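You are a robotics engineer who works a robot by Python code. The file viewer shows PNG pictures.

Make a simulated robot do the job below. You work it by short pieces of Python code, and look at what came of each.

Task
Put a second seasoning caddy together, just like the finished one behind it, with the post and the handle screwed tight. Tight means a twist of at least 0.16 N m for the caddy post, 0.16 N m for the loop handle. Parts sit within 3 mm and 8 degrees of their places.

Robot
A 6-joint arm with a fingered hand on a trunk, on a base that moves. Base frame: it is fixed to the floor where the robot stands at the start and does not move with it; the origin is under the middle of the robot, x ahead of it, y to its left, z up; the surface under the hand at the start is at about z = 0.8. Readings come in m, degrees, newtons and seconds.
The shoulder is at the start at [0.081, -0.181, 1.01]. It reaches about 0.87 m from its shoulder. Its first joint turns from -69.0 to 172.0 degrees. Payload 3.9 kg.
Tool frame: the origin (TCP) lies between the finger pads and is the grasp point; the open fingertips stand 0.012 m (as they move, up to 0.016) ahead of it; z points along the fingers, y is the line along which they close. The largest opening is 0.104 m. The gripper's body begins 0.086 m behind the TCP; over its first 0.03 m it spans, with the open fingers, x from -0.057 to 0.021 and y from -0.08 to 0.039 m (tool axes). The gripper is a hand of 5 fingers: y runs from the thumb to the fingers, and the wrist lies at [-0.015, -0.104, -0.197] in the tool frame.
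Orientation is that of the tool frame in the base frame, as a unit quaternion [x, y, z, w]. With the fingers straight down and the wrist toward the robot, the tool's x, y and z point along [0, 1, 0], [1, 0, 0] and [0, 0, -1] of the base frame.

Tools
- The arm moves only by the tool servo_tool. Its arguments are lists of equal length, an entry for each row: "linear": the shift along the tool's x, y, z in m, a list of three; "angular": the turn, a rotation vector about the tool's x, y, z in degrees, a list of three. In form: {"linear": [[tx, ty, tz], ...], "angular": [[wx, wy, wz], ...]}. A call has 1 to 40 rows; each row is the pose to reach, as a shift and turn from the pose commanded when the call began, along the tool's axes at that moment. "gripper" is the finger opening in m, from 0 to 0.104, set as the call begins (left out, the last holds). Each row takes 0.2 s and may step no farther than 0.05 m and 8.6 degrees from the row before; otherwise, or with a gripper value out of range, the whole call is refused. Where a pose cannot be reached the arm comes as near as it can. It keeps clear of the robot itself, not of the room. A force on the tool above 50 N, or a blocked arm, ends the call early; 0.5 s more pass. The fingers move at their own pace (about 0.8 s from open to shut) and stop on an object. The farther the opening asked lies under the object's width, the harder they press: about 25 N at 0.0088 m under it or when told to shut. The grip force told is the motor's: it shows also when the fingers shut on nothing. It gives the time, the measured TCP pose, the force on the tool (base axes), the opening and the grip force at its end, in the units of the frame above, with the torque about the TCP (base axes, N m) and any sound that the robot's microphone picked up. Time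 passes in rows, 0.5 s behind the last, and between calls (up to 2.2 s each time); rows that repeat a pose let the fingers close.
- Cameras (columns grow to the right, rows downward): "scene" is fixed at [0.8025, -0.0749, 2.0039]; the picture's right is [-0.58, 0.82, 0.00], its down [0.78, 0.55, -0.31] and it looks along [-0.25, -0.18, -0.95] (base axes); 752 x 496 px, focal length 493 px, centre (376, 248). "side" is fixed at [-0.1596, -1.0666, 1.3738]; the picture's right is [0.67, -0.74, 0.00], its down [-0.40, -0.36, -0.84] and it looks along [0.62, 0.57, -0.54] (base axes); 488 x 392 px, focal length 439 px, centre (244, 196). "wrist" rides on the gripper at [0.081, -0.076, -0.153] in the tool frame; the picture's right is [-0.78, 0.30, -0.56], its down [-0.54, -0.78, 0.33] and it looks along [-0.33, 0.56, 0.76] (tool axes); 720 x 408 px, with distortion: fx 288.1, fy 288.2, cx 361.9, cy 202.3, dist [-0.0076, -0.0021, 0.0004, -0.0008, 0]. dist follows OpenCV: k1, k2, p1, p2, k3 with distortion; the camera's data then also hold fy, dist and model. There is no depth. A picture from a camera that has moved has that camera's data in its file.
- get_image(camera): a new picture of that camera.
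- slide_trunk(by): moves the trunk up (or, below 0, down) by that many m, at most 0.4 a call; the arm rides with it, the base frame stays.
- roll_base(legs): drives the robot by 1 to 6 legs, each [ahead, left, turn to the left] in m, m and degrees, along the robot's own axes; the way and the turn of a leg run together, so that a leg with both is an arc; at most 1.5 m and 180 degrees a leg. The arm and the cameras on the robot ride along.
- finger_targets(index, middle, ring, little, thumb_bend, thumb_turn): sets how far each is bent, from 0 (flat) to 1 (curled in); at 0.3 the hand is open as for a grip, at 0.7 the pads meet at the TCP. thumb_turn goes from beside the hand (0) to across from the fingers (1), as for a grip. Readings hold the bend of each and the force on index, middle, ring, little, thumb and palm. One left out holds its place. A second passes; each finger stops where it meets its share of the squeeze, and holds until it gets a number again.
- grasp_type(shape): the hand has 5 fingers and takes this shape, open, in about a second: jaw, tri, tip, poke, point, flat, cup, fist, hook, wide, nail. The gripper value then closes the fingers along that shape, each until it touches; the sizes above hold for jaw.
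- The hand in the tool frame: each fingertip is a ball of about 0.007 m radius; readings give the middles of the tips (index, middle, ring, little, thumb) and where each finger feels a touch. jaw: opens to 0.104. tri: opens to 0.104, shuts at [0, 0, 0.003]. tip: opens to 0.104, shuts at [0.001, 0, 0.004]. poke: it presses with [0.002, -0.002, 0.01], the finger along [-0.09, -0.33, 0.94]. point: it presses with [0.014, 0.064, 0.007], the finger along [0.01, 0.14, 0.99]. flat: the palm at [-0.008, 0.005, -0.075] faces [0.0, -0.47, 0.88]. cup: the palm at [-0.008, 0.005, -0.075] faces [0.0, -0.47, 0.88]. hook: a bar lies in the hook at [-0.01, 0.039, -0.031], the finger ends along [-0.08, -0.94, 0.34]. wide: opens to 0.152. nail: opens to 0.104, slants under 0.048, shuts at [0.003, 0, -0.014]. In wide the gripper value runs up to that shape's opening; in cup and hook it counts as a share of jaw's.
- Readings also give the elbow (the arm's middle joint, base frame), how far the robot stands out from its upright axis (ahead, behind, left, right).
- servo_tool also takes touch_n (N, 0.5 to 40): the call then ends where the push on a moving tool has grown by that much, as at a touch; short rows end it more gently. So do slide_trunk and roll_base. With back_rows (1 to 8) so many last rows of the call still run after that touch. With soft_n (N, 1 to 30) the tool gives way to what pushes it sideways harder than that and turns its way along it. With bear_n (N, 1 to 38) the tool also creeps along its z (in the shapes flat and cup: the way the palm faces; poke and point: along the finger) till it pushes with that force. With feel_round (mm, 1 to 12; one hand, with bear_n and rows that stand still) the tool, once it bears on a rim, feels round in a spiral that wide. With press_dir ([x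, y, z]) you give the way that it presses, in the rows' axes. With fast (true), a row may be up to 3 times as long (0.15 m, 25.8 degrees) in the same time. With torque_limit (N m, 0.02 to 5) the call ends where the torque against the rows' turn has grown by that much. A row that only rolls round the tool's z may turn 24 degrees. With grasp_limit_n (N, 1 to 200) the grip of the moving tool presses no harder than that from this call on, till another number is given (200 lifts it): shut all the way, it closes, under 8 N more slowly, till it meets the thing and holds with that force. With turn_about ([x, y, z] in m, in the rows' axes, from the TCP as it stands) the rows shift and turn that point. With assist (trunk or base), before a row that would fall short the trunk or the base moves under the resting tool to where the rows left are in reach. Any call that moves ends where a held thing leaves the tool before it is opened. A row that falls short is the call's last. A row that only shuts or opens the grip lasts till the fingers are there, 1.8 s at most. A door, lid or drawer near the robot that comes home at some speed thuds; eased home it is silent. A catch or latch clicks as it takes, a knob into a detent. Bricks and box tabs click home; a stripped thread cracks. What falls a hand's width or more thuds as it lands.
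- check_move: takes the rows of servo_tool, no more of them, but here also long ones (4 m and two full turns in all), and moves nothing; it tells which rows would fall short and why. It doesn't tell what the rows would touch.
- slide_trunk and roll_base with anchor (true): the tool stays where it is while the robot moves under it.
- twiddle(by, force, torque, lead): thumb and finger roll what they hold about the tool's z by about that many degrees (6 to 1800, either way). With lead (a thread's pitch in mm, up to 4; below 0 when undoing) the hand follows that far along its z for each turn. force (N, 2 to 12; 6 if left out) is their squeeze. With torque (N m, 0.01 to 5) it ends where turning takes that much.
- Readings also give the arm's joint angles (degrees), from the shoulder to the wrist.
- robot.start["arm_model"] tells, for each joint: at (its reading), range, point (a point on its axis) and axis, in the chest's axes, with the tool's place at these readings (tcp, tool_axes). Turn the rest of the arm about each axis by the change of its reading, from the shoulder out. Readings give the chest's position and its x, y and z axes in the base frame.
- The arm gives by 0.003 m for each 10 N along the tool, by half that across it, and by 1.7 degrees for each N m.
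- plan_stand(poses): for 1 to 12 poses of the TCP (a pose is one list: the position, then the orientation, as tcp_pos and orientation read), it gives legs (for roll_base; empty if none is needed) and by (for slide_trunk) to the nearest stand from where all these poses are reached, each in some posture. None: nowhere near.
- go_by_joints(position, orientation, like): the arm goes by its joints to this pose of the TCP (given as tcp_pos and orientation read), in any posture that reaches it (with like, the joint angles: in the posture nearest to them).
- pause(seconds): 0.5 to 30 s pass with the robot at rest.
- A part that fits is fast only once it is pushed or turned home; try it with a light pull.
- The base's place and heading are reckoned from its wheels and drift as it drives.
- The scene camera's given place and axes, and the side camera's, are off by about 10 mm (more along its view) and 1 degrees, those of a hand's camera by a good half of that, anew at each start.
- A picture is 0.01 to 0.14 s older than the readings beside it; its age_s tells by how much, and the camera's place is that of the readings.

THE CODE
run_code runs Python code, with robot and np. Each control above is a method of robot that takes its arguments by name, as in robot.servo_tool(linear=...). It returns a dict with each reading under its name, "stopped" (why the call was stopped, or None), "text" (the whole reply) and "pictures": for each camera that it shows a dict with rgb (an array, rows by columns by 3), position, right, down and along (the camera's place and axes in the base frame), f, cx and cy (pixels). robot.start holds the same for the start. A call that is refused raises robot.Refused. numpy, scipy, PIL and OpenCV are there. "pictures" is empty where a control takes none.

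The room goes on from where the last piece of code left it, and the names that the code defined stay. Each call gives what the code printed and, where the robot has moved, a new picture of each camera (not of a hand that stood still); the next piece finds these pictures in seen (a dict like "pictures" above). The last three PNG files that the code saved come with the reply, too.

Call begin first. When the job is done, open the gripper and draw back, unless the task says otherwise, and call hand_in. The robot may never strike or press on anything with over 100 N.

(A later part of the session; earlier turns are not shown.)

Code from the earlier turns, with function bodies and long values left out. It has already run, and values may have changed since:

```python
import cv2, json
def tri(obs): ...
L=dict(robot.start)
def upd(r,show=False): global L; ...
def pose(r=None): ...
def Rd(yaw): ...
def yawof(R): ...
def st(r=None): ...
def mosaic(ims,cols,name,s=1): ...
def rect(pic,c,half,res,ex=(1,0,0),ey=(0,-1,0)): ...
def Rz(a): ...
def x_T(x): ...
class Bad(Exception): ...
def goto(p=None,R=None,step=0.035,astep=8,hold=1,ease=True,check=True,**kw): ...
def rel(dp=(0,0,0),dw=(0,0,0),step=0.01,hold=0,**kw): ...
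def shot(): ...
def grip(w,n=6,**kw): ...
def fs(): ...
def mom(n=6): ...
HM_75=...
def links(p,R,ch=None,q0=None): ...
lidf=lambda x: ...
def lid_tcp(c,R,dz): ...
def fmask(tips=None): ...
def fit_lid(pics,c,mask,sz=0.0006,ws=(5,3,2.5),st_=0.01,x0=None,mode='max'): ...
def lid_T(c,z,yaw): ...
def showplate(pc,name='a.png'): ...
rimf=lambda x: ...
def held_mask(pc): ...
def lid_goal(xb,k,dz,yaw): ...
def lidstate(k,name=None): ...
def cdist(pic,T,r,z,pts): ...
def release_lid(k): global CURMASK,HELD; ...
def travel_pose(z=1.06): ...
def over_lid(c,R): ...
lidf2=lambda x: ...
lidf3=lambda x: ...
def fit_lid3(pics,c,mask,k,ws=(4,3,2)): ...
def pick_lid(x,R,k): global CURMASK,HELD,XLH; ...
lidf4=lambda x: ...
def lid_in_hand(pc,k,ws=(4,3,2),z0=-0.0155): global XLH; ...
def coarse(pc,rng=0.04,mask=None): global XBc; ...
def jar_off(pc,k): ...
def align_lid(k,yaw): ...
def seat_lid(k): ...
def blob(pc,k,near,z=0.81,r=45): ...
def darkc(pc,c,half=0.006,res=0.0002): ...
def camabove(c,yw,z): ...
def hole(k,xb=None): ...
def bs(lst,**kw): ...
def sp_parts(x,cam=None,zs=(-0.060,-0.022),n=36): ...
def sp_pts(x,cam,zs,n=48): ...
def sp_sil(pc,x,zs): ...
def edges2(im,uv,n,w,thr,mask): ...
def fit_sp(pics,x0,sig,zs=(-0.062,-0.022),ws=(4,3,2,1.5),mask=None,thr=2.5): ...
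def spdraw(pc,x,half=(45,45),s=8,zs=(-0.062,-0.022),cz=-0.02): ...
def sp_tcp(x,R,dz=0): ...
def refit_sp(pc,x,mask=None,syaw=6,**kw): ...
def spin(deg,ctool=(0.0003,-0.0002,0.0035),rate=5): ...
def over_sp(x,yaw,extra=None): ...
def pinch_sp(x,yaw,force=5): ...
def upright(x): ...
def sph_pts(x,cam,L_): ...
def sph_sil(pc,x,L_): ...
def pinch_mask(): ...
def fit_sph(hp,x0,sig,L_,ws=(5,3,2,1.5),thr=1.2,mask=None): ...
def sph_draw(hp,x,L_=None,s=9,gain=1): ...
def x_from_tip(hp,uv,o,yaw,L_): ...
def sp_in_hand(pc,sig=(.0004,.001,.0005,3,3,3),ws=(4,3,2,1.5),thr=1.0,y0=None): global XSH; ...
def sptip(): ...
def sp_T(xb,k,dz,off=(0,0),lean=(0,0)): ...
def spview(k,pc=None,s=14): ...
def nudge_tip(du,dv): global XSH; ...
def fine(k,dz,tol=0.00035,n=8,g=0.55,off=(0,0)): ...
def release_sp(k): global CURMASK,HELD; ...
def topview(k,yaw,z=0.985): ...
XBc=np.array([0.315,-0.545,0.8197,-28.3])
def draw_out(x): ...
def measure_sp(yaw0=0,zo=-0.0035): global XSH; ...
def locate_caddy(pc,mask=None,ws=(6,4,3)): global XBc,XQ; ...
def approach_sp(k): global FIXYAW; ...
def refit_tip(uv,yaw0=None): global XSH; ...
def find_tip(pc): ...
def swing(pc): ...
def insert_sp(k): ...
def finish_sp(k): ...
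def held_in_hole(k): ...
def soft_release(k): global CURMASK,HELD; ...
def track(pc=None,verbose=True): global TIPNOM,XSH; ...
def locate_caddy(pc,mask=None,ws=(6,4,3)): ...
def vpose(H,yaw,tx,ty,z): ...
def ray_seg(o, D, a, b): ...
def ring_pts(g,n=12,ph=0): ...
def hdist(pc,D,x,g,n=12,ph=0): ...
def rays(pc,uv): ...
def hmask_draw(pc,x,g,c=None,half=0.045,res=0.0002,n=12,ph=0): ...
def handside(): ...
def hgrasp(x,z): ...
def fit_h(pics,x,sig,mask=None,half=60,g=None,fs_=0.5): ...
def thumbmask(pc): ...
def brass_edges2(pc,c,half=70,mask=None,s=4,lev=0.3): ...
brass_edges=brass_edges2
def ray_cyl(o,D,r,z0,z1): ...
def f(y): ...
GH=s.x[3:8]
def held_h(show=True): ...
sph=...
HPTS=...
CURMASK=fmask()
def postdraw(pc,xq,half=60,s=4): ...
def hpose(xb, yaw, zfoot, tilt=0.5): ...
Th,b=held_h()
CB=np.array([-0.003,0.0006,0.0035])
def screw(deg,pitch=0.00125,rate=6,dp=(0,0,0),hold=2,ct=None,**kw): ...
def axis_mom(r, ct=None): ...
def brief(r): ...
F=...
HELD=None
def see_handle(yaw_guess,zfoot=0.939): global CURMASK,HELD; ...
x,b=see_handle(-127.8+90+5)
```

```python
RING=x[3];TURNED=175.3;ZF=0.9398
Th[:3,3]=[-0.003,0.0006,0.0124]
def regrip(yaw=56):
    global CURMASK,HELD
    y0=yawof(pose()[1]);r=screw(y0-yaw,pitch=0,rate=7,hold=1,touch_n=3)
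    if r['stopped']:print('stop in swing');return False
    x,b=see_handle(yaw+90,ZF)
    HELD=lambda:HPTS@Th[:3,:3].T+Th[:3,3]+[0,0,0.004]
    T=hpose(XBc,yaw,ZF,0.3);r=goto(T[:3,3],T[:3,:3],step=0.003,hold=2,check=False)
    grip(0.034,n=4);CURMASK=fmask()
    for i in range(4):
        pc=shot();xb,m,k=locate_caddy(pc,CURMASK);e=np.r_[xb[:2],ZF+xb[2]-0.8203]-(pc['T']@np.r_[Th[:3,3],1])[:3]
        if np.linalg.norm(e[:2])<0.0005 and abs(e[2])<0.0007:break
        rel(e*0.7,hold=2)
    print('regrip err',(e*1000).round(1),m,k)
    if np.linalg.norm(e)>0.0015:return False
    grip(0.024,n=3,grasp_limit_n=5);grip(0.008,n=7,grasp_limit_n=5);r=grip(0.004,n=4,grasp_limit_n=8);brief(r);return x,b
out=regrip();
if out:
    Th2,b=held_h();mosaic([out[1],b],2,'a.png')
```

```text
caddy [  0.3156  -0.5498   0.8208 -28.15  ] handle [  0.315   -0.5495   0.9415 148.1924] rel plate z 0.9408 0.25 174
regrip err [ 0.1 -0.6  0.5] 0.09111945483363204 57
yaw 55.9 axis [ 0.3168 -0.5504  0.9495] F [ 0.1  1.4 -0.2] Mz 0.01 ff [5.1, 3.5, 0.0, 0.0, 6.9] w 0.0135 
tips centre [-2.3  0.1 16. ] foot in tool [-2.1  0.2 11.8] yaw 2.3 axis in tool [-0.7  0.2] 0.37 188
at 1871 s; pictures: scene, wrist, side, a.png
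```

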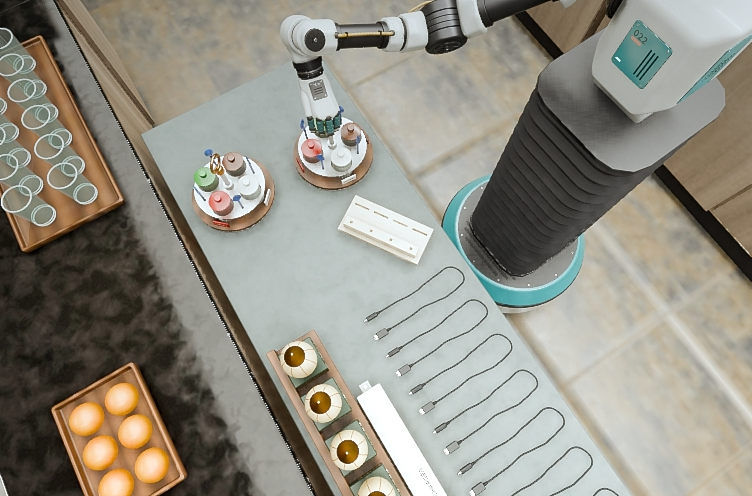

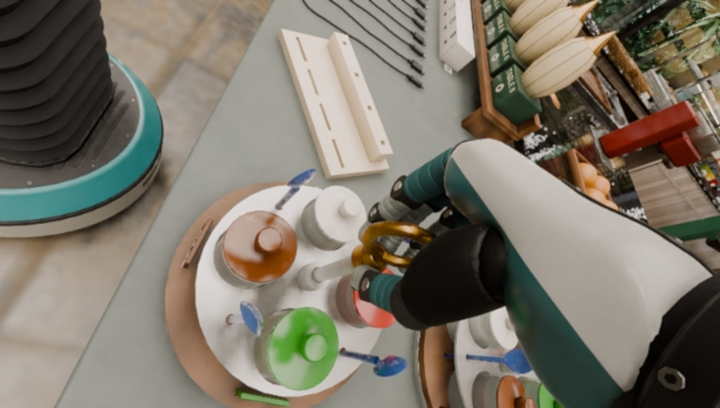

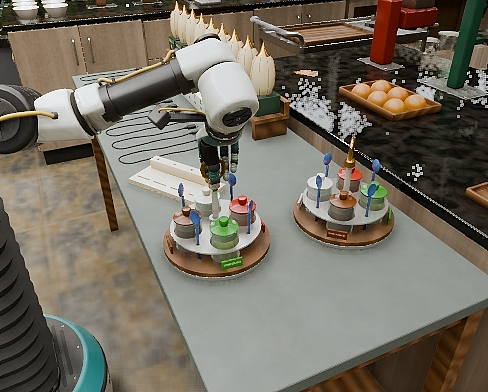

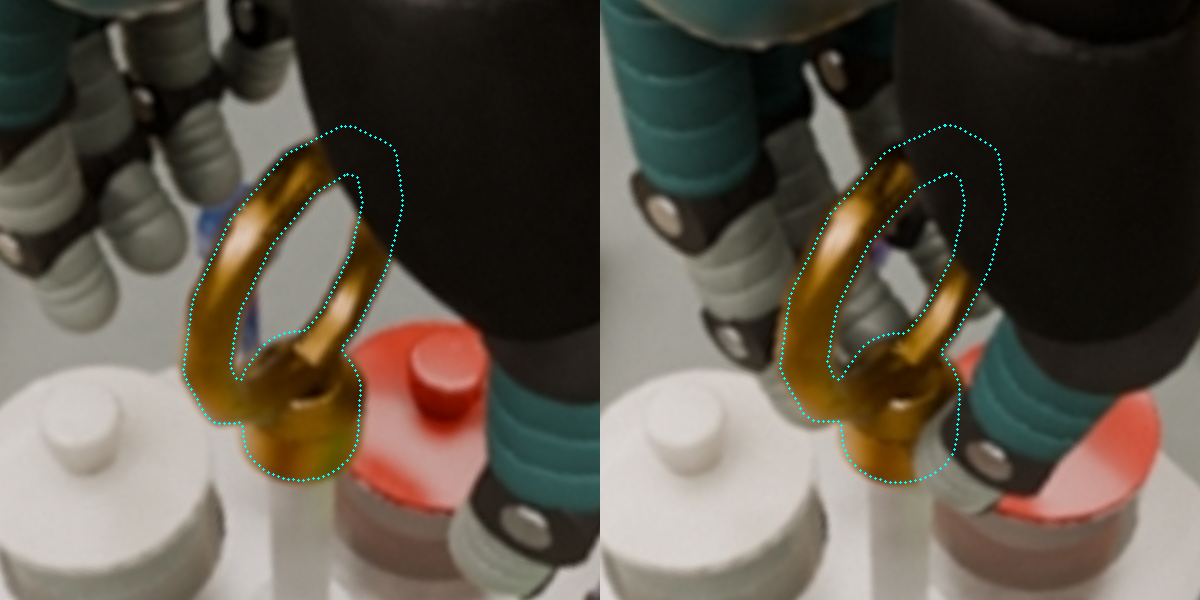

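```python
CB=np.array([-0.0026,0.0004,0.0035]);Th[:3,3]=[-0.0027,0.0005,0.0124]
def run_stroke(end=-129,step=31):
    global ZF
    F=axis_mom(L)[1];ms=[]
    while True:
        y=yawof(pose()[1]);d=min(step,y-end)
        if d<2:return True
        r=screw(d,dp=np.clip((F-[0,0,0.3])*0.00015,-0.0005,0.0005),rate=5.2);F=brief(r);m=axis_mom(r)[0];ZF-=0.00125*d/360
        if r['stopped'] or np.linalg.norm(F[:2])>4.5:return False
        if m>0.075:
            M,Fm=mom(4);print(' mean',M.round(3),Fm.round(1))
            if M[2]>0.07:return False
def release():
    global HELD
    y=yawof(pose()[1]);grip(0.0,n=2,grasp_limit_n=2);grip(0.03,n=3);grip(0.068,n=4);HELD=None
    rel([0,0,0.008],step=0.004,hold=1,touch_n=2)
    return see_handle(y+97,ZF)
ims=[]
for i in range(2):
    ok=run_stroke();Th2,b=held_h()
    if not ok:break
    x,b=release();ims.append(b)
    if not regrip():break
mosaic(ims or [b],2,'a.png')
```

```text
yaw 25.2 axis [ 0.3164 -0.5491  0.9489] F [0.2 2.2 0.3] Mz 0.06 ff [5.3, 2.6, 0.1, 0.1, 6.6] w 0.0143 
yaw -5.8 axis [ 0.317  -0.549   0.9482] F [1.5 1.4 0.3] Mz 0.07 ff [5.7, 3.3, 0.2, 0.0, 6.1] w 0.0143 
yaw -37.0 axis [ 0.3144 -0.5497  0.9487] F [1.2 1.4 0.1] Mz 0.05 ff [5.3, 3.1, 0.0, 0.1, 7.3] w 0.0143 
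yaw -67.9 axis [ 0.3161 -0.5481  0.9488] F [1.7 1.6 0.3] Mz 0.05 ff [5.1, 2.7, 0.0, 0.0, 7.3] w 0.0143 
yaw -98.7 axis [ 0.3168 -0.5496  0.9486] F [ 1.3  0.  -0.2] Mz 0.02 ff [5.6, 2.9, 0.0, 0.0, 7.1] w 0.0142 
yaw -129.0 axis [ 0.3169 -0.5504  0.9488] F [ 0.7 -1.3 -0.1] Mz 0.07 ff [5.5, 3.2, 0.0, 0.0, 7.1] w 0.0142 
tips centre [-3.4  0.2 15.3] foot in tool [-2.8 -0.5 12.2] yaw 8.7 axis in tool [-0.6  0.5] 0.34 148
caddy [  0.3161  -0.5486   0.8203 -28.15  ] handle [  0.3164  -0.5483   0.9396 -30.0603] rel plate z 0.9395 0.19 184
caddy [  0.3154  -0.5501   0.82   -28.15  ] handle [  0.3151  -0.5495   0.9393 150.6026] rel plate z 0.9395 0.26 183
regrip err [-0.4 -0.2 -0.3] 0.10307571448510505 63
yaw 56.0 axis [ 0.316  -0.5501  0.9476] F [0.2 0.4 0.1] Mz 0.03 ff [3.3, 2.5, 0.0, 0.0, 4.6] w 0.013 
yaw 25.4 axis [ 0.3161 -0.5493  0.948 ] F [0.7 0.6 0.3] Mz 0.05 ff [3.4, 2.7, 0.0, 0.0, 4.9] w 0.0129 
yaw -5.8 axis [ 0.315  -0.5495  0.9497] F [-0.4  1.2 -0. ] Mz 0.05 ff [3.6, 2.3, 0.1, 0.0, 5.3] w 0.0128 
yaw -36.9 axis [ 0.3164 -0.5498  0.9482] F [-0.2  0.7  0. ] Mz 0.05 ff [3.5, 2.5, 0.1, 0.1, 5.6] w 0.0127 
yaw -68.2 axis [ 0.3164 -0.5491  0.9469] F [-0.6  0.9 -0.3] Mz 0.07 ff [3.2, 2.4, 0.1, 0.0, 5.9] w 0.0127 
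yaw -98.8 axis [ 0.3156 -0.5496  0.9472] F [0.7 0.8 0. ] Mz 0.02 ff [3.4, 2.8, 0.0, 0.0, 5.3] w 0.0127 
yaw -129.0 axis [ 0.3168 -0.5491  0.9484] F [ 0.2 -0.4 -0.1] Mz 0.03 ff [3.4, 2.6, 0.0, 0.0, 4.9] w 0.0128 
tips centre [-3.7 -0.3 15.9] foot in tool [-2.9 -0.8 12.5] yaw 13.1 axis in tool [-1.1  1.7] 0.21 128
caddy [  0.315   -0.5493   0.8204 -28.15  ] handle [  0.3155  -0.5491   0.9393 -26.394 ] rel plate z 0.9391 0.17 175
caddy [  0.3161  -0.5507   0.8207 -28.15  ] handle [  0.3159  -0.5503   0.9392 154.013 ] rel plate z 0.9388 0.23 190
regrip err [-0.2  0.4  0.2] 0.10684379764117041 57
yaw 55.9 axis [ 0.3162 -0.5507  0.9468] F [ 0.6  1.9 -0.2] Mz 0.01 ff [6.4, 3.2, 0.1, 0.0, 6.8] w 0.0112
at 1931 s; pictures: scene, wrist, side, a.png
```

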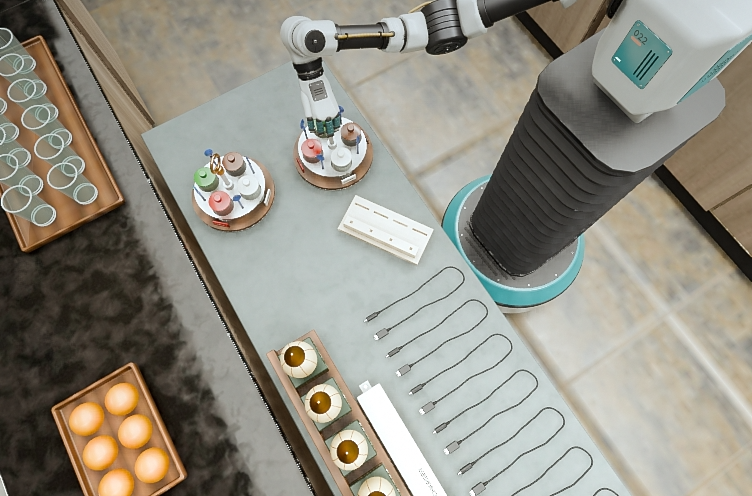

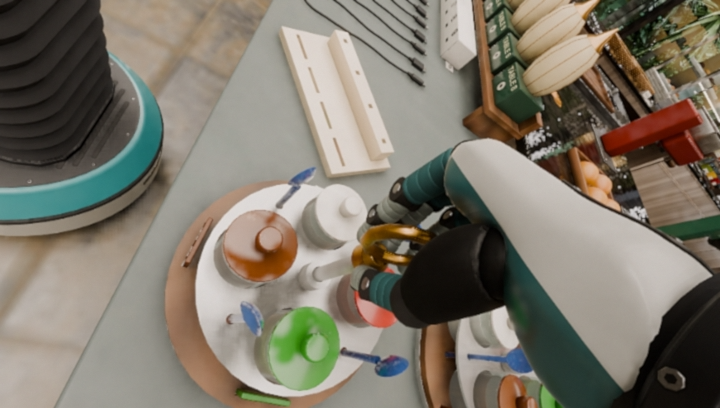

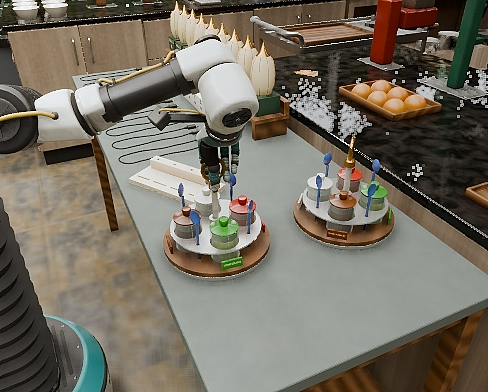

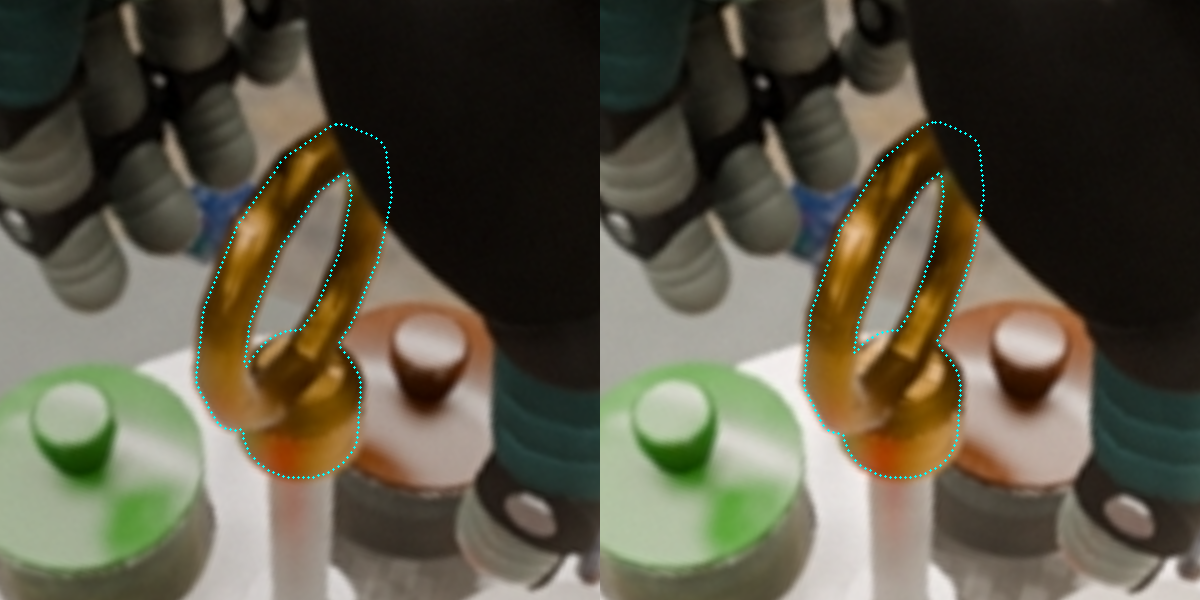

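```python
ims=[];NS=3
for i in range(3):
    ok=run_stroke(-133,32);Th2,b=held_h()
    if not ok:break
    NS+=1;x,b=release();ims.append(b)
    if not regrip(58):break
print(NS,ZF);mosaic(ims or [b],3,'a.png',0.7)
```

```text
yaw 24.2 axis [ 0.3159 -0.5495  0.9477] F [0.1 1.1 0.1] Mz 0.04 ff [6.5, 2.9, 0.1, 0.0, 7.9] w 0.0118 
yaw -8.0 axis [ 0.3161 -0.5492  0.9466] F [-0.2  1.1 -0.1] Mz 0.05 ff [6.6, 2.7, 0.0, 0.0, 7.6] w 0.0108 
yaw -39.9 axis [ 0.3152 -0.5496  0.947 ] F [ 0.9  1.5 -0.1] Mz 0.05 ff [6.9, 2.6, 0.0, 0.0, 7.7] w 0.0108 
yaw -71.9 axis [ 0.315  -0.5493  0.9466] F [ 1.  1. -0.] Mz 0.03 ff [6.2, 2.6, 0.1, 0.0, 8.4] w 0.0107 
yaw -104.0 axis [ 0.3156 -0.5489  0.9455] F [-0.   1.5  0.2] Mz 0.04 ff [5.9, 3.1, 0.0, 0.0, 8.5] w 0.0108 
yaw -133.2 axis [ 0.3163 -0.5491  0.947 ] F [ 0.2 -0.3 -0. ] Mz 0.03 ff [7.0, 3.1, 0.0, 0.1, 7.9] w 0.0109 
tips centre [-3.8  0.9 15.2] foot in tool [-3.5  0.2 12.4] yaw -6.7 axis in tool [ 4.8 -3.2] 0.39 83
caddy [  0.3167  -0.549    0.8205 -28.15  ] handle [  0.317   -0.5489   0.9383 -26.31  ] rel plate z 0.9380 0.24 159
caddy [  0.3158  -0.5501   0.8211 -28.15  ] handle [  0.3155  -0.5496   0.9394 154.8573] rel plate z 0.9385 0.18 186
regrip err [0.3 0.1 0.2] 0.10101418877933024 58
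yaw 58.2 axis [ 0.3151 -0.5495  0.947 ] F [ 0.8  1.5 -0.2] Mz -0.02 ff [4.6, 3.4, 0.0, 0.0, 6.3] w 0.0126 
yaw 25.8 axis [ 0.3158 -0.5501  0.9463] F [ 0.6  0.9 -0.4] Mz 0.01 ff [5.0, 3.4, 0.1, 0.0, 7.1] w 0.0119 
yaw -6.0 axis [ 0.3167 -0.5498  0.9464] F [-0.3  1.9  0.1] Mz 0.02 ff [5.1, 3.1, 0.1, 0.1, 7.1] w 0.0128 
yaw -38.0 axis [ 0.3153 -0.5491  0.9467] F [ 0.8  1.8 -0.3] Mz 0.04 ff [5.4, 3.2, 0.0, 0.0, 7.1] w 0.0127 
yaw -70.0 axis [ 0.3165 -0.5488  0.9462] F [ 1.4  0.5 -0.1] Mz 0.05 ff [6.1, 3.1, 0.1, 0.0, 6.7] w 0.0139 
yaw -102.3 axis [ 0.3157 -0.5487  0.9459] F [ 1.8 -0.7 -0.6] Mz 0.08 ff [6.4, 3.2, 0.0, 0.1, 6.8] w 0.0139 
 mean [-0.02  -0.008  0.035] [ 2.2 -1.3  0. ]
yaw -133.2 axis [ 0.3165 -0.5497  0.9453] F [ 1.6 -1.3  0.4] Mz 0.05 ff [6.3, 2.9, 0.0, 0.0, 6.9] w 0.0125 
tips centre [-4.2  0.9 15.8] foot in tool [-3.1  0.1 12.7] yaw 12.2 axis in tool [-1.4  1.3] 0.26 138
caddy [  0.3161  -0.5483   0.8208 -28.15  ] handle [  0.3165  -0.5482   0.9382 -29.9969] rel plate z 0.9375 0.23 169
caddy [  0.3154  -0.5503   0.8209 -28.15  ] handle [  0.3152  -0.5499   0.9383 150.9299] rel plate z 0.9377 0.24 193
regrip err [-0.1 -0.1  0.2] 0.08929190744293254 57
yaw 58.0 axis [ 0.316  -0.5497  0.9456] F [-0.1  0.2  0. ] Mz -0.00 ff [3.9, 3.4, 0.0, 0.0, 7.0] w 0.0149 
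yaw 26.1 axis [ 0.3157 -0.5511  0.9456] F [-2.2  1.1  0. ] Mz 0.02 ff [4.2, 3.2, 0.0, 0.0, 7.6] w 0.0141 
yaw -5.8 axis [ 0.3145 -0.5485  0.9456] F [-0.   1.1 -0.6] Mz 0.04 ff [4.6, 3.3, 0.0, 0.1, 6.7] w 0.014 
yaw -38.0 axis [ 0.315  -0.5489  0.9458] F [ 0.1  1.4 -0.2] Mz 0.04 ff [4.3, 3.3, 0.0, 0.1, 7.1] w 0.0141 
yaw -70.0 axis [ 0.3157 -0.5483  0.9445] F [0.2 1.6 0.4] Mz 0.01 ff [4.0, 3.1, 0.0, 0.0, 7.2] w 0.0141 
yaw -101.8 axis [ 0.3161 -0.5482  0.946 ] F [ 0.9  0.2 -0.2] Mz 0.10 ff [4.5, 3.5, 0.0, 0.0, 7.0] w 0.014 
 mean [-0.012 -0.005  0.038] [ 1.6 -0.6  0. ]
yaw -133.0 axis [ 0.3165 -0.5489  0.9456] F [ 3.  -0.1  0.2] Mz 0.02 ff [4.4, 2.1, 0.1, 0.0, 7.2] w 0.0135 
tips centre [-3.4  0.4 15.7] foot in tool [-2.9 -0.1 12.3] yaw 11.7 axis in tool [-1.   1.1] 0.34 142
caddy [  0.3167  -0.5493   0.8211 -28.15  ] handle [  0.3173  -0.5491   0.9382 -30.6337] rel plate z 0.9374 0.22 172
caddy [  0.3151  -0.5496   0.8212 -28.15  ] handle [  0.3147  -0.5494   0.9385 150.2741] rel plate z 0.9375 0.22 191
regrip err [ 0.1 -0.2 -0.3] 0.09243683253930628 59
yaw 57.7 axis [ 0.3154 -0.5504  0.9452] F [0.2 0.7 0.1] Mz -0.01 ff [3.6, 3.0, 0.1, 0.0, 6.0] w 0.0127 
6 0.9365306723717777
at 2030 s; pictures: scene, wrist, side, a.png
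```

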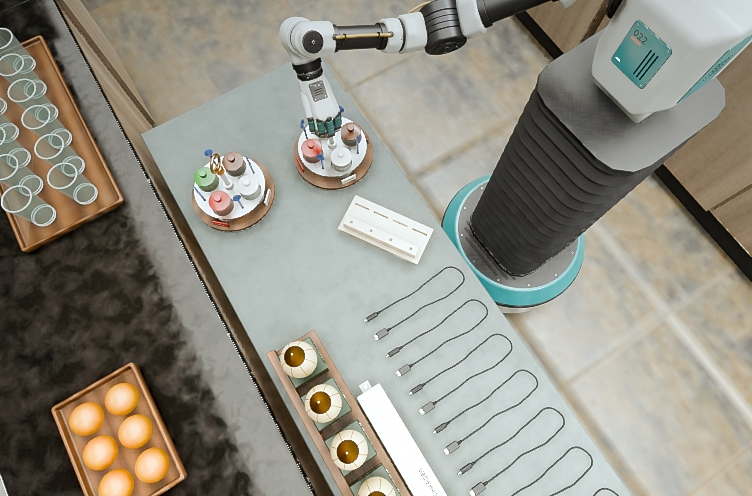

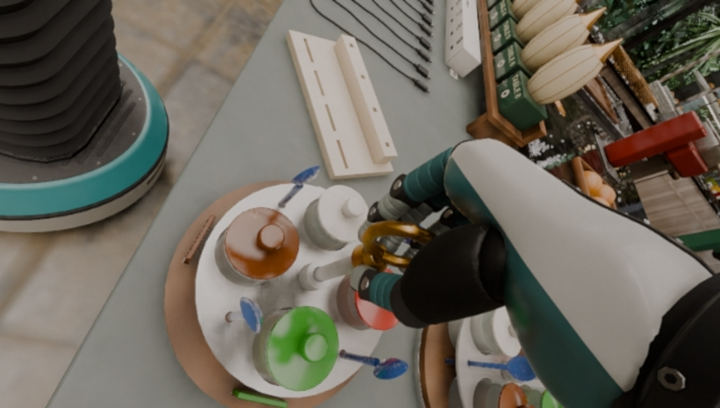

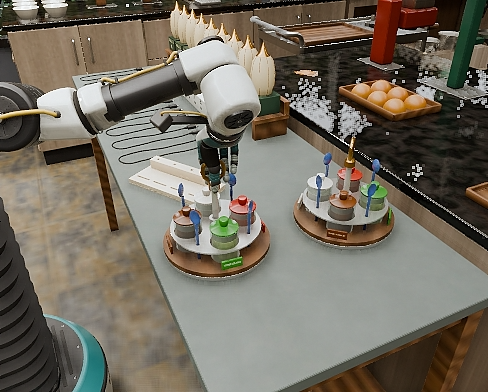

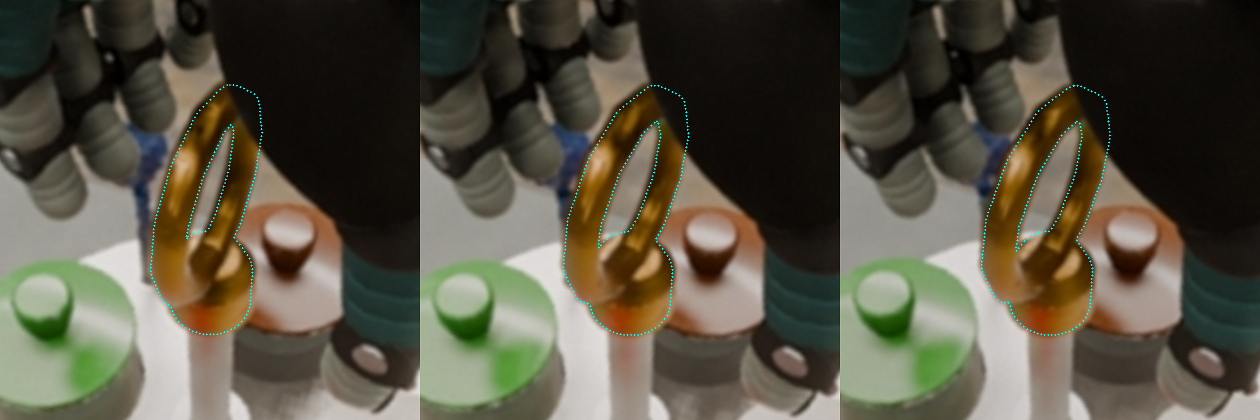

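```python
ims=[];ZF+=0.0003
for i in range(2):
    ok=run_stroke(-133,16);Th2,b=held_h()
    if not ok:break
    NS+=1;x,b=release();ims.append(b)
    if not regrip(58):break
print(NS,ZF,ok);mosaic(ims+[b],3,'a.png',0.7)
```

```text
yaw 42.2 axis [ 0.3154 -0.5494  0.9454] F [ 1.   0.7 -0.1] Mz 0.05 ff [3.9, 3.6, 0.1, 0.0, 6.4] w 0.0133 
yaw 26.2 axis [ 0.3171 -0.5498  0.9454] F [-0.2 -0.6  0. ] Mz 0.03 ff [3.6, 3.5, 0.1, 0.0, 7.2] w 0.0129 
yaw 10.0 axis [ 0.3161 -0.5488  0.9443] F [-0.1  0.4 -0.3] Mz 0.03 ff [3.6, 3.6, 0.1, 0.1, 7.0] w 0.0129 
yaw -6.0 axis [ 0.3149 -0.5492  0.946 ] F [0.4 1.9 0.3] Mz 0.04 ff [4.2, 3.8, 0.0, 0.1, 7.2] w 0.0124 
yaw -22.2 axis [ 0.3164 -0.5489  0.9457] F [-0.1  1.   0.2] Mz 0.05 ff [3.7, 3.8, 0.0, 0.1, 6.7] w 0.0123 
yaw -38.2 axis [ 0.3158 -0.5487  0.9463] F [0.2 0.  0.1] Mz 0.01 ff [3.9, 3.7, 0.0, 0.1, 7.1] w 0.0123 
yaw -54.0 axis [ 0.3156 -0.5495  0.9457] F [0.1 1.4 0. ] Mz 0.00 ff [4.1, 2.9, 0.1, 0.0, 7.4] w 0.0122 
yaw -70.0 axis [ 0.3161 -0.5498  0.9455] F [0.4 2.1 0.2] Mz 0.06 ff [4.0, 3.2, 0.0, 0.0, 8.0] w 0.0131 
yaw -86.0 axis [ 0.3148 -0.5488  0.945 ] F [0.7 2.  0.2] Mz 0.04 ff [3.6, 3.4, 0.0, 0.1, 8.2] w 0.0131 
yaw -101.8 axis [ 0.3148 -0.5483  0.9451] F [ 0.5  0.6 -0.2] Mz 0.05 ff [4.3, 3.7, 0.0, 0.0, 7.6] w 0.0131 
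yaw -117.8 axis [ 0.3162 -0.5486  0.9456] F [-0.5  1.2 -0. ] Mz 0.05 ff [3.6, 4.0, 0.1, 0.0, 7.8] w 0.0132 
yaw -133.1 axis [ 0.3153 -0.5491  0.9445] F [ 2.2  0.7 -0.2] Mz 0.05 ff [4.3, 3.1, 0.0, 0.0, 8.2] w 0.0132 
tips centre [-2.5  0.4 15.9] foot in tool [-2.3 -0.3 12.5] yaw 9.8 axis in tool [-1.6  1. ] 0.3 145
caddy [  0.3164  -0.5483   0.8205 -28.15  ] handle [  0.3168  -0.5481   0.9365 -33.0142] rel plate z 0.9362 0.22 170
caddy [  0.3149  -0.5495   0.8206 -28.15  ] handle [  0.3146  -0.5493   0.9371 147.9455] rel plate z 0.9366 0.25 187
regrip err [-0.3 -0.4  0.1] 0.07676964000077369 57
yaw 58.3 axis [ 0.3168 -0.5498  0.9453] F [0.2 1.2 0.5] Mz 0.01 ff [2.5, 2.4, 0.1, 0.1, 4.1] w 0.0157 
yaw 42.2 axis [ 0.3152 -0.5495  0.945 ] F [0.3 2.1 0.2] Mz 0.03 ff [4.7, 3.8, 0.0, 0.0, 6.4] w 0.0152 
yaw 26.2 axis [ 0.3163 -0.5502  0.945 ] F [-0.2  1.8  0.1] Mz 0.05 ff [4.4, 3.6, 0.0, 0.0, 6.4] w 0.0158 
yaw 10.1 axis [ 0.3157 -0.5498  0.9444] F [0.7 0.9 0.1] Mz 0.08 ff [3.7, 3.8, 0.0, 0.0, 6.0] w 0.0125 
 mean [ 0.002 -0.01   0.042] [0.5 1.  0.2]
yaw -5.7 axis [ 0.3161 -0.55    0.9445] F [0.5 0.5 0.5] Mz 0.03 ff [3.8, 3.8, 0.1, 0.0, 6.3] w 0.0124 
yaw -21.8 axis [ 0.3158 -0.5497  0.9444] F [ 0.6 -0.9  0.3] Mz 0.02 ff [3.8, 4.3, 0.0, 0.0, 6.1] w 0.0128 
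yaw -37.8 axis [ 0.316  -0.5493  0.9446] F [-0.2  0.1 -0.1] Mz 0.05 ff [3.0, 4.1, 0.0, 0.0, 7.0] w 0.0139 
yaw -54.3 axis [ 0.3157 -0.5501  0.9455] F [-0.1  0.8  0.4] Mz 0.04 ff [3.1, 3.8, 0.0, 0.0, 7.3] w 0.014 
yaw -69.9 axis [ 0.316  -0.5491  0.9455] F [0.4 0.9 0.2] Mz 0.01 ff [3.0, 3.4, 0.0, 0.0, 7.2] w 0.012 
yaw -86.0 axis [ 0.3162 -0.5486  0.9445] F [ 1.   0.5 -0.3] Mz 0.04 ff [3.3, 3.6, 0.0, 0.0, 6.7] w 0.0121 
yaw -101.7 axis [ 0.3162 -0.5483  0.9444] F [ 0.4 -0.6 -0.5] Mz 0.05 ff [3.4, 4.3, 0.0, 0.0, 6.5] w 0.014 
yaw -117.7 axis [ 0.3163 -0.55    0.9441] F [ 1.3 -0.5 -0.5] Mz 0.09 ff [4.5, 4.2, 0.0, 0.0, 6.8] w 0.0141 
 mean [-0.038  0.008  0.062] [ 1.4 -0.7  0.3]
yaw -133.1 axis [ 0.3166 -0.5498  0.9435] F [ 2.1 -0.6  0. ] Mz 0.15 ff [6.6, 3.9, 0.0, 0.1, 6.9] w 0.0154 
 mean [0.01 0.01 0.02] [ 2.2 -2.1 -0. ]
tips centre [-3.1 -0.2 15.9] foot in tool [-3.8 -0.7 11.9] yaw 3.0 axis in tool [-5.7  3.3] 0.19 64
caddy [  0.3161  -0.5491   0.8192 -28.15  ] handle [  0.3163  -0.5488   0.9341 -37.9104] rel plate z 0.9351 0.23 90
caddy [  0.3158  -0.5504   0.8204 -28.15  ] handle [  0.3154  -0.5504   0.9362 139.005 ] rel plate z 0.9359 0.35 111
regrip err [-0.2 -0.3  0.4] 0.09634578495016288 57
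yaw 58.0 axis [ 0.3156 -0.5493  0.9435] F [-0.6  0.4  0.2] Mz -0.04 ff [4.1, 3.0, 0.0, 0.0, 7.1] w 0.0132 
8 0.9355022707046657 True
at 2107 s; pictures: scene, wrist, side, a.png
```

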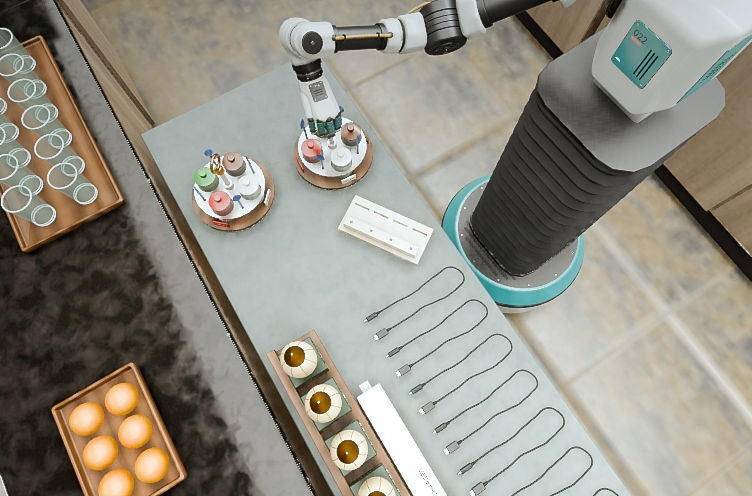

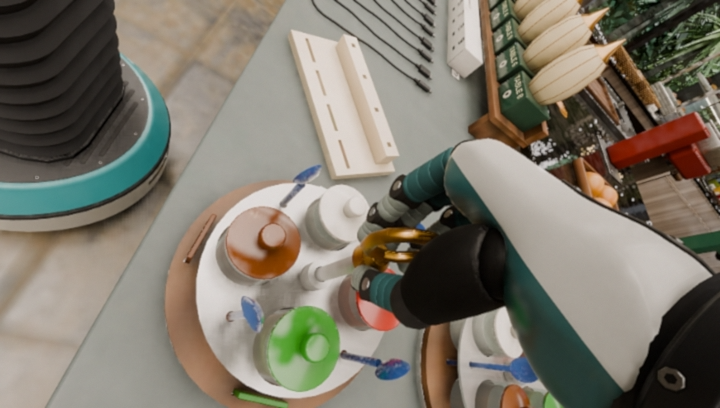

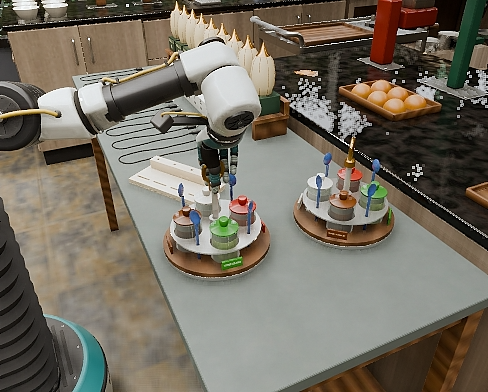

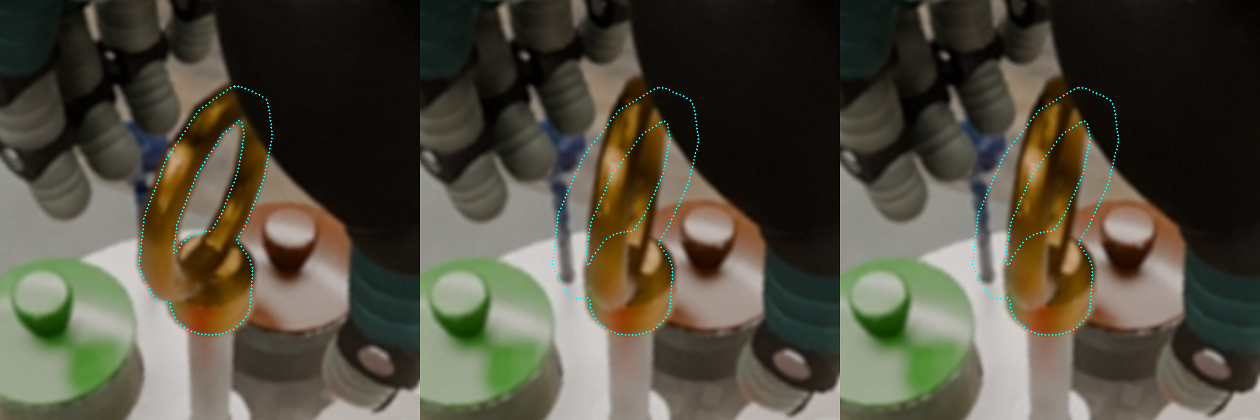

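```python
def see_handle(yaw_guess,zfoot=0.936,rng=45):
    global CURMASK,HELD
    CURMASK=fmask();pc=shot();x0=np.r_[XBc[:2],zfoot,yaw_guess]
    sp=np.c_[0.026*sph[:,:2],0.026*sph[:,2]+0.038]
    HELD=lambda:(np.linalg.inv(pc['T'])@x_T(x0)@np.c_[np.r_[HPTS,sp],np.ones(len(HPTS)+len(sp))].T).T[:,:3]
    xb,m,n=locate_caddy(pc,CURMASK);HELD=None;mk=thumbmask(pc)|HM_75;z=zfoot+XQ[2]-0.854
    D=rays(pc,brass_edges(pc,np.r_[xb[:2],z+0.03],60,mk))
    sc=[(np.minimum(np.abs(hdist(pc,D,np.r_[xb[:2],z,y],GH)),0.002).sum(),y) for y in yaw_guess+np.arange(-rng,rng+1,3)]
    x,m,n=fit_h([pc],np.r_[xb[:2],z,min(sc)[1]],[.0004,.0004,0.001,10],mk)
    print('caddy',xb.round(4),'handle',x.round(4),'rel plate z %.4f'%(x[2]-XQ[2]+0.854),m,n);return x,hmask_draw(pc,x,GH,res=0.00015)
x,b=release();mosaic([b],1,'a.png');st()
```

```text
caddy [  0.316   -0.5491   0.8213 -28.15  ] handle [  0.3158  -0.5486   0.9368 164.2427] rel plate z 0.9357 0.19 184
p [ 0.3136 -0.5479  0.9562] yaw 58.1 z [ 0.012 -0.001 -1.   ] F [0.3, 0.4, -0.9] M [0.02, -0.01, 0.01] w 0.0695 g 0.1 q [47.0, 30.3, 0.0, 57.6, 60.1, -105.7, -83.3]
at 2111 s; pictures: scene, wrist, side, a.png
```

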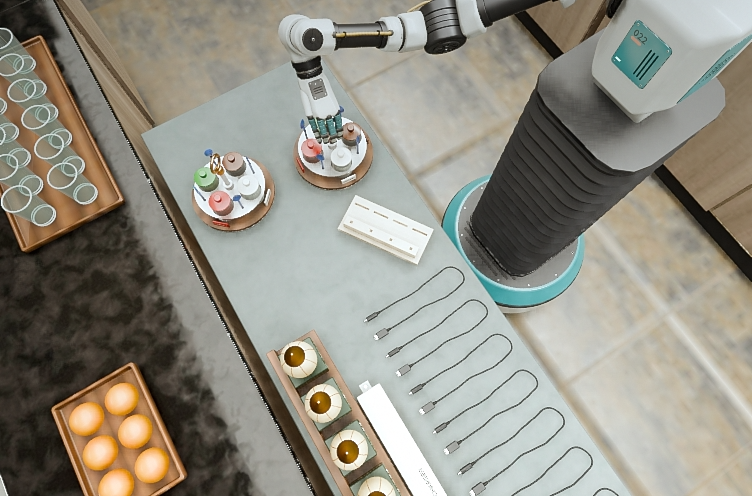

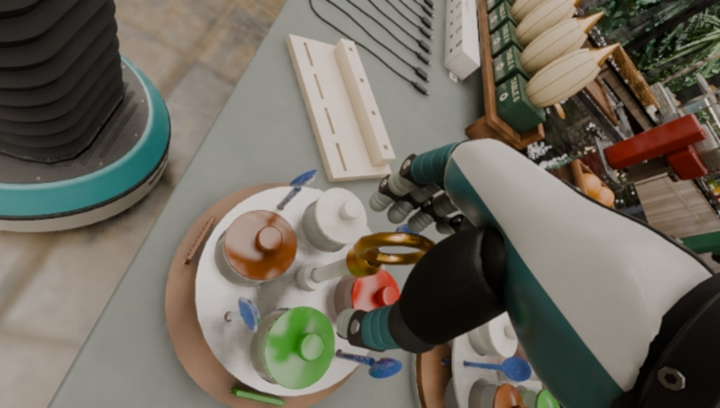

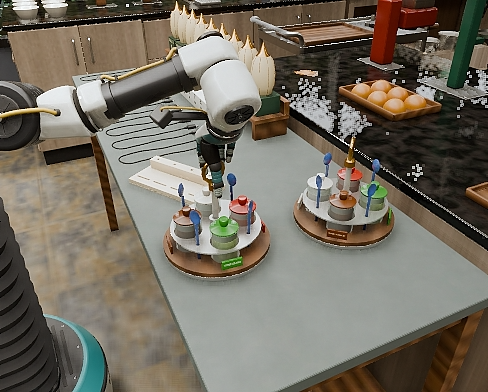

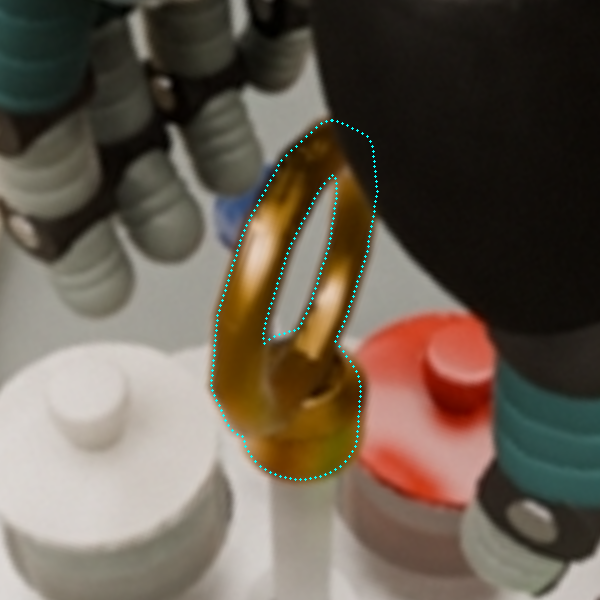

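```python
rel([0,0,0.075],step=0.012,touch_n=2);goto([0.316,-0.549,1.045],Rd(0));CURMASK=fmask()
MP=[]
for p,yw in(((0.40,-0.67,1.06),-40),((0.41,-0.60,1.06),-65),((0.33,-0.62,1.06),-70),((0.38,-0.69,1.06),-25)):
    print(links(np.array(p),Rd(yw))[0])
    try:goto(p,Rd(yw),hold=2);MP.append(shot())
    except Bad as e:print(e)
mosaic(MP,2,'a.png')
```

```text
[ 59.  23.   0.  51.   9. -75.   5.]
[ 53.  12.   0.  63. -14. -86.  35.]
[ 42.  21.   0.  80.  -7. -95.  37.]
[ 61.  29.   0.  48.  24. -75. -15.]
at 2124 s; pictures: scene, wrist, side, a.png
```

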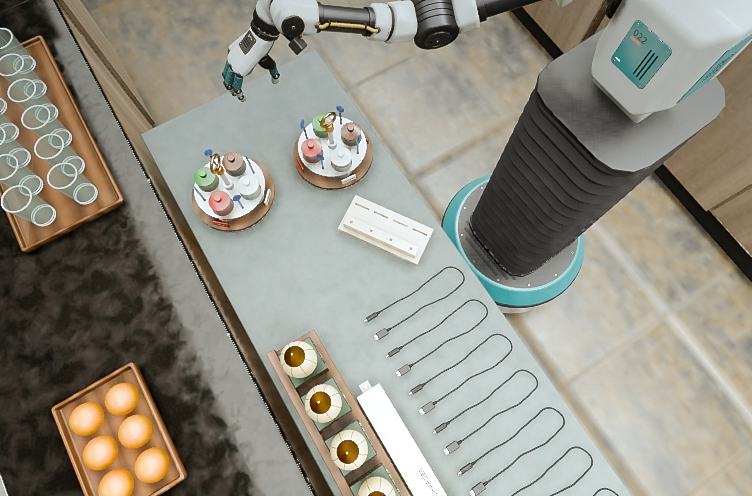

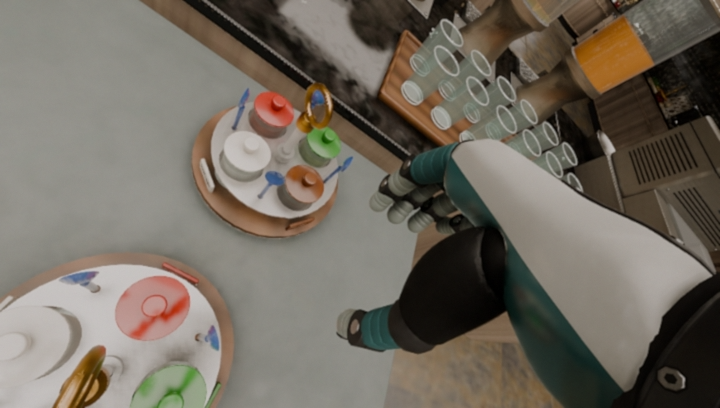

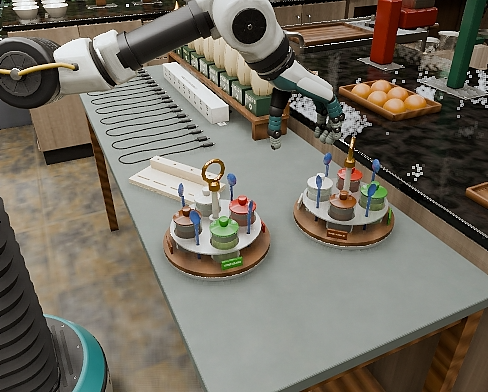

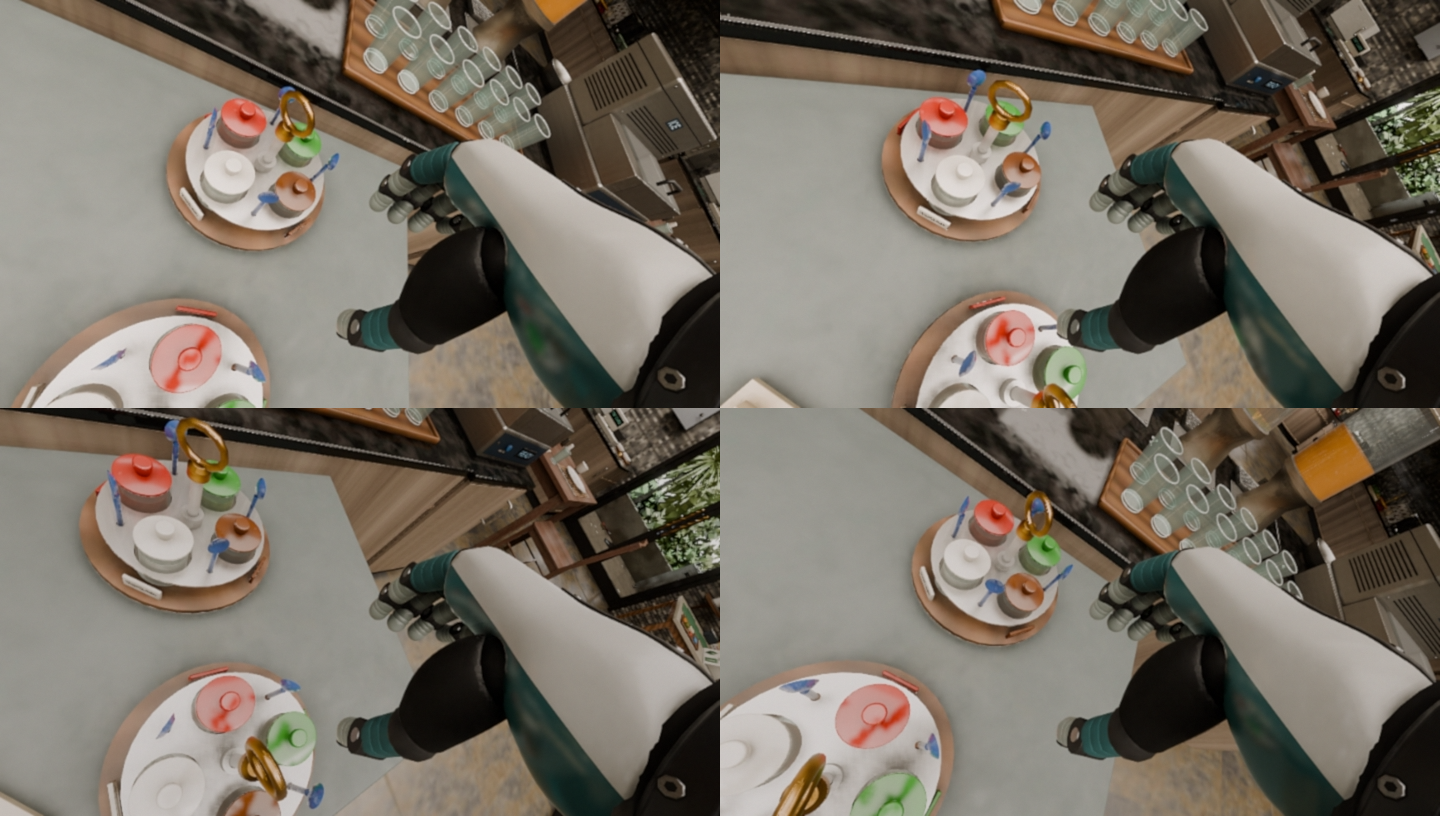

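```python
pm,e=tri([(MP[0],287,131),(MP[1],1003-720,121),(MP[2],198,468-408),(MP[3],1029-720,531-408)]);print(pm,e)
best=[]
Ds=[rays(p,brass_edges(p,np.r_[pm[:2],0.97],40)) for p in MP]
for y in range(0,180,6):best.append((sum(np.minimum(np.abs(hdist(p,D,np.r_[pm[:2],0.936,y],GH)),0.003).sum() for p,D in zip(MP,Ds)),y))
print(min(best))
xm,m,n=fit_h(MP,np.r_[pm[:2],0.936,min(best)[1]],[.005,.005,.003,15],None,40);print(xm,m,n)
mosaic([hmask_draw(p,xm,GH,res=0.00025) for p in MP],4,'a.png')
ims=[]
for p_,c_ in((MP[0],xm[:2]),(MP[2],XBc[:2])):
    im=rect(p_,np.r_[c_,0.904],0.09,0.0003).copy();cv2.line(im,(300,0),(300,600),(255,255,0),1);cv2.line(im,(0,300),(600,300),(255,255,0),1);ims.append(im)
mosaic(ims,2,'b.png')
```

```text
[ 0.5574 -0.6955  0.9455] [0.0008927984389903806, 0.0017644291645546996, 0.0024598849639088857, 0.002509765903760458]
(np.float64(2.267094640425668), 30)
[ 0.561  -0.6961  0.9338 21.9731] 0.36 390
at 2124 s; pictures: a.png, b.png
```

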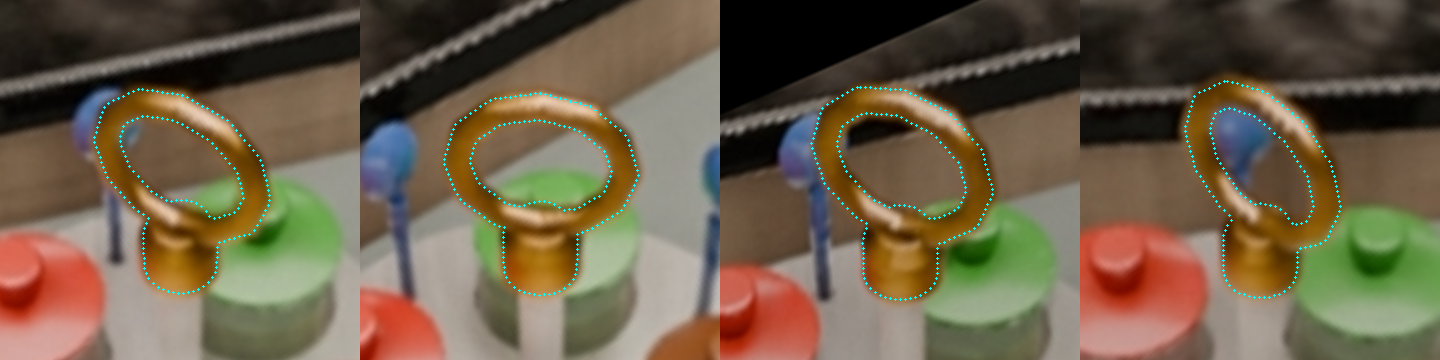

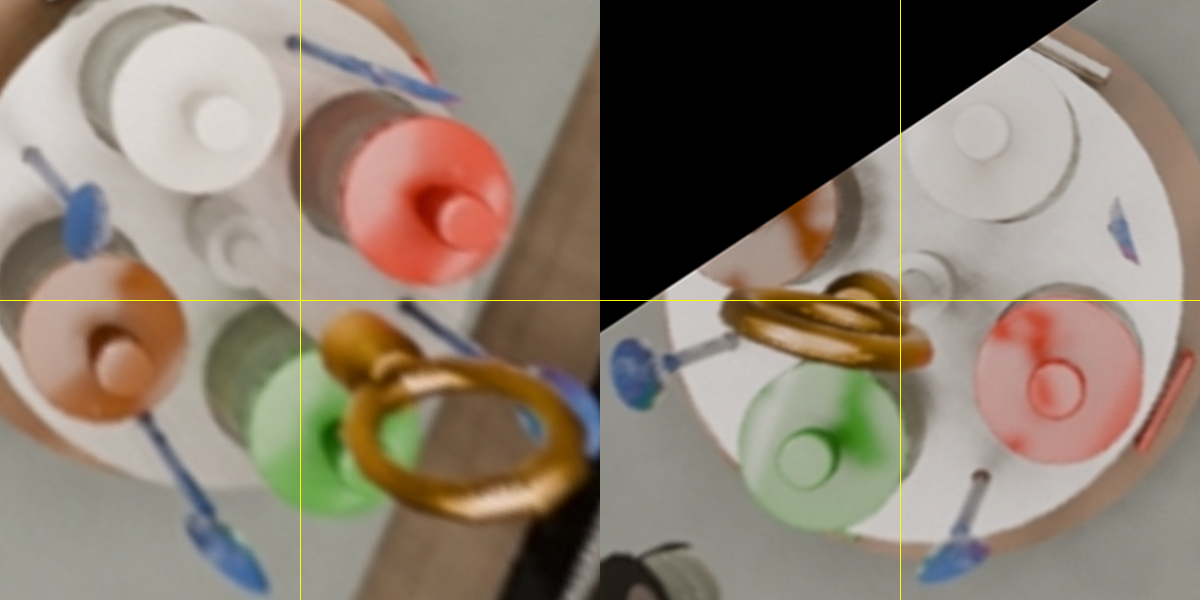

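```python
goto([0.33,-0.58,1.06],Rd(10));upd(robot.grasp_type(shape='tri'));grip(0.030,n=6,grasp_limit_n=25);fs()
t=np.array(L['fingertips']);CW=(t[1]+t[4])/2;print(CW,np.linalg.norm(t[1]-t[4]));CURMASK=fmask()
def wpose(xb,yaw,z):
    T=np.eye(4);T[:3,:3]=Rd(yaw);T[:3,3]=np.r_[xb[:2],z]-Rd(yaw)@CW;return T
T=wpose(XBc,45,1.05);goto(T[:3,3],T[:3,:3])
T=wpose(XBc,45,1.015);goto(T[:3,3],T[:3,:3],hold=2,touch_n=2)
x,b=see_handle(-16);print('axis in tool',(np.linalg.inv(shot()['T'])@np.r_[x[:3],1]).round(4));mosaic([b],1,'a.png')
```

```text
w 0.027 g 0.1 ff [0.0, 0.1, 0.1, 0.0, 0.0, 0.0] tips [[7.2, 22.4, 4.1], [-9.3, 22.6, 3.6], [-0.5, -22.7, 2.9]] F [0.0, 1.0, -0.1] M [-0.04, 0.01, 0.01]
[-0.0049 -0.0001  0.0032] 0.04615213971204369
caddy [  0.3153  -0.5493   0.8206 -28.15  ] handle [  0.3151  -0.5491   0.9359 -16.5576] rel plate z 0.9355 0.2 86
axis in tool [-0.0047 -0.0005  0.0822  1.    ]
at 2133 s; pictures: scene, wrist, side, a.png
```

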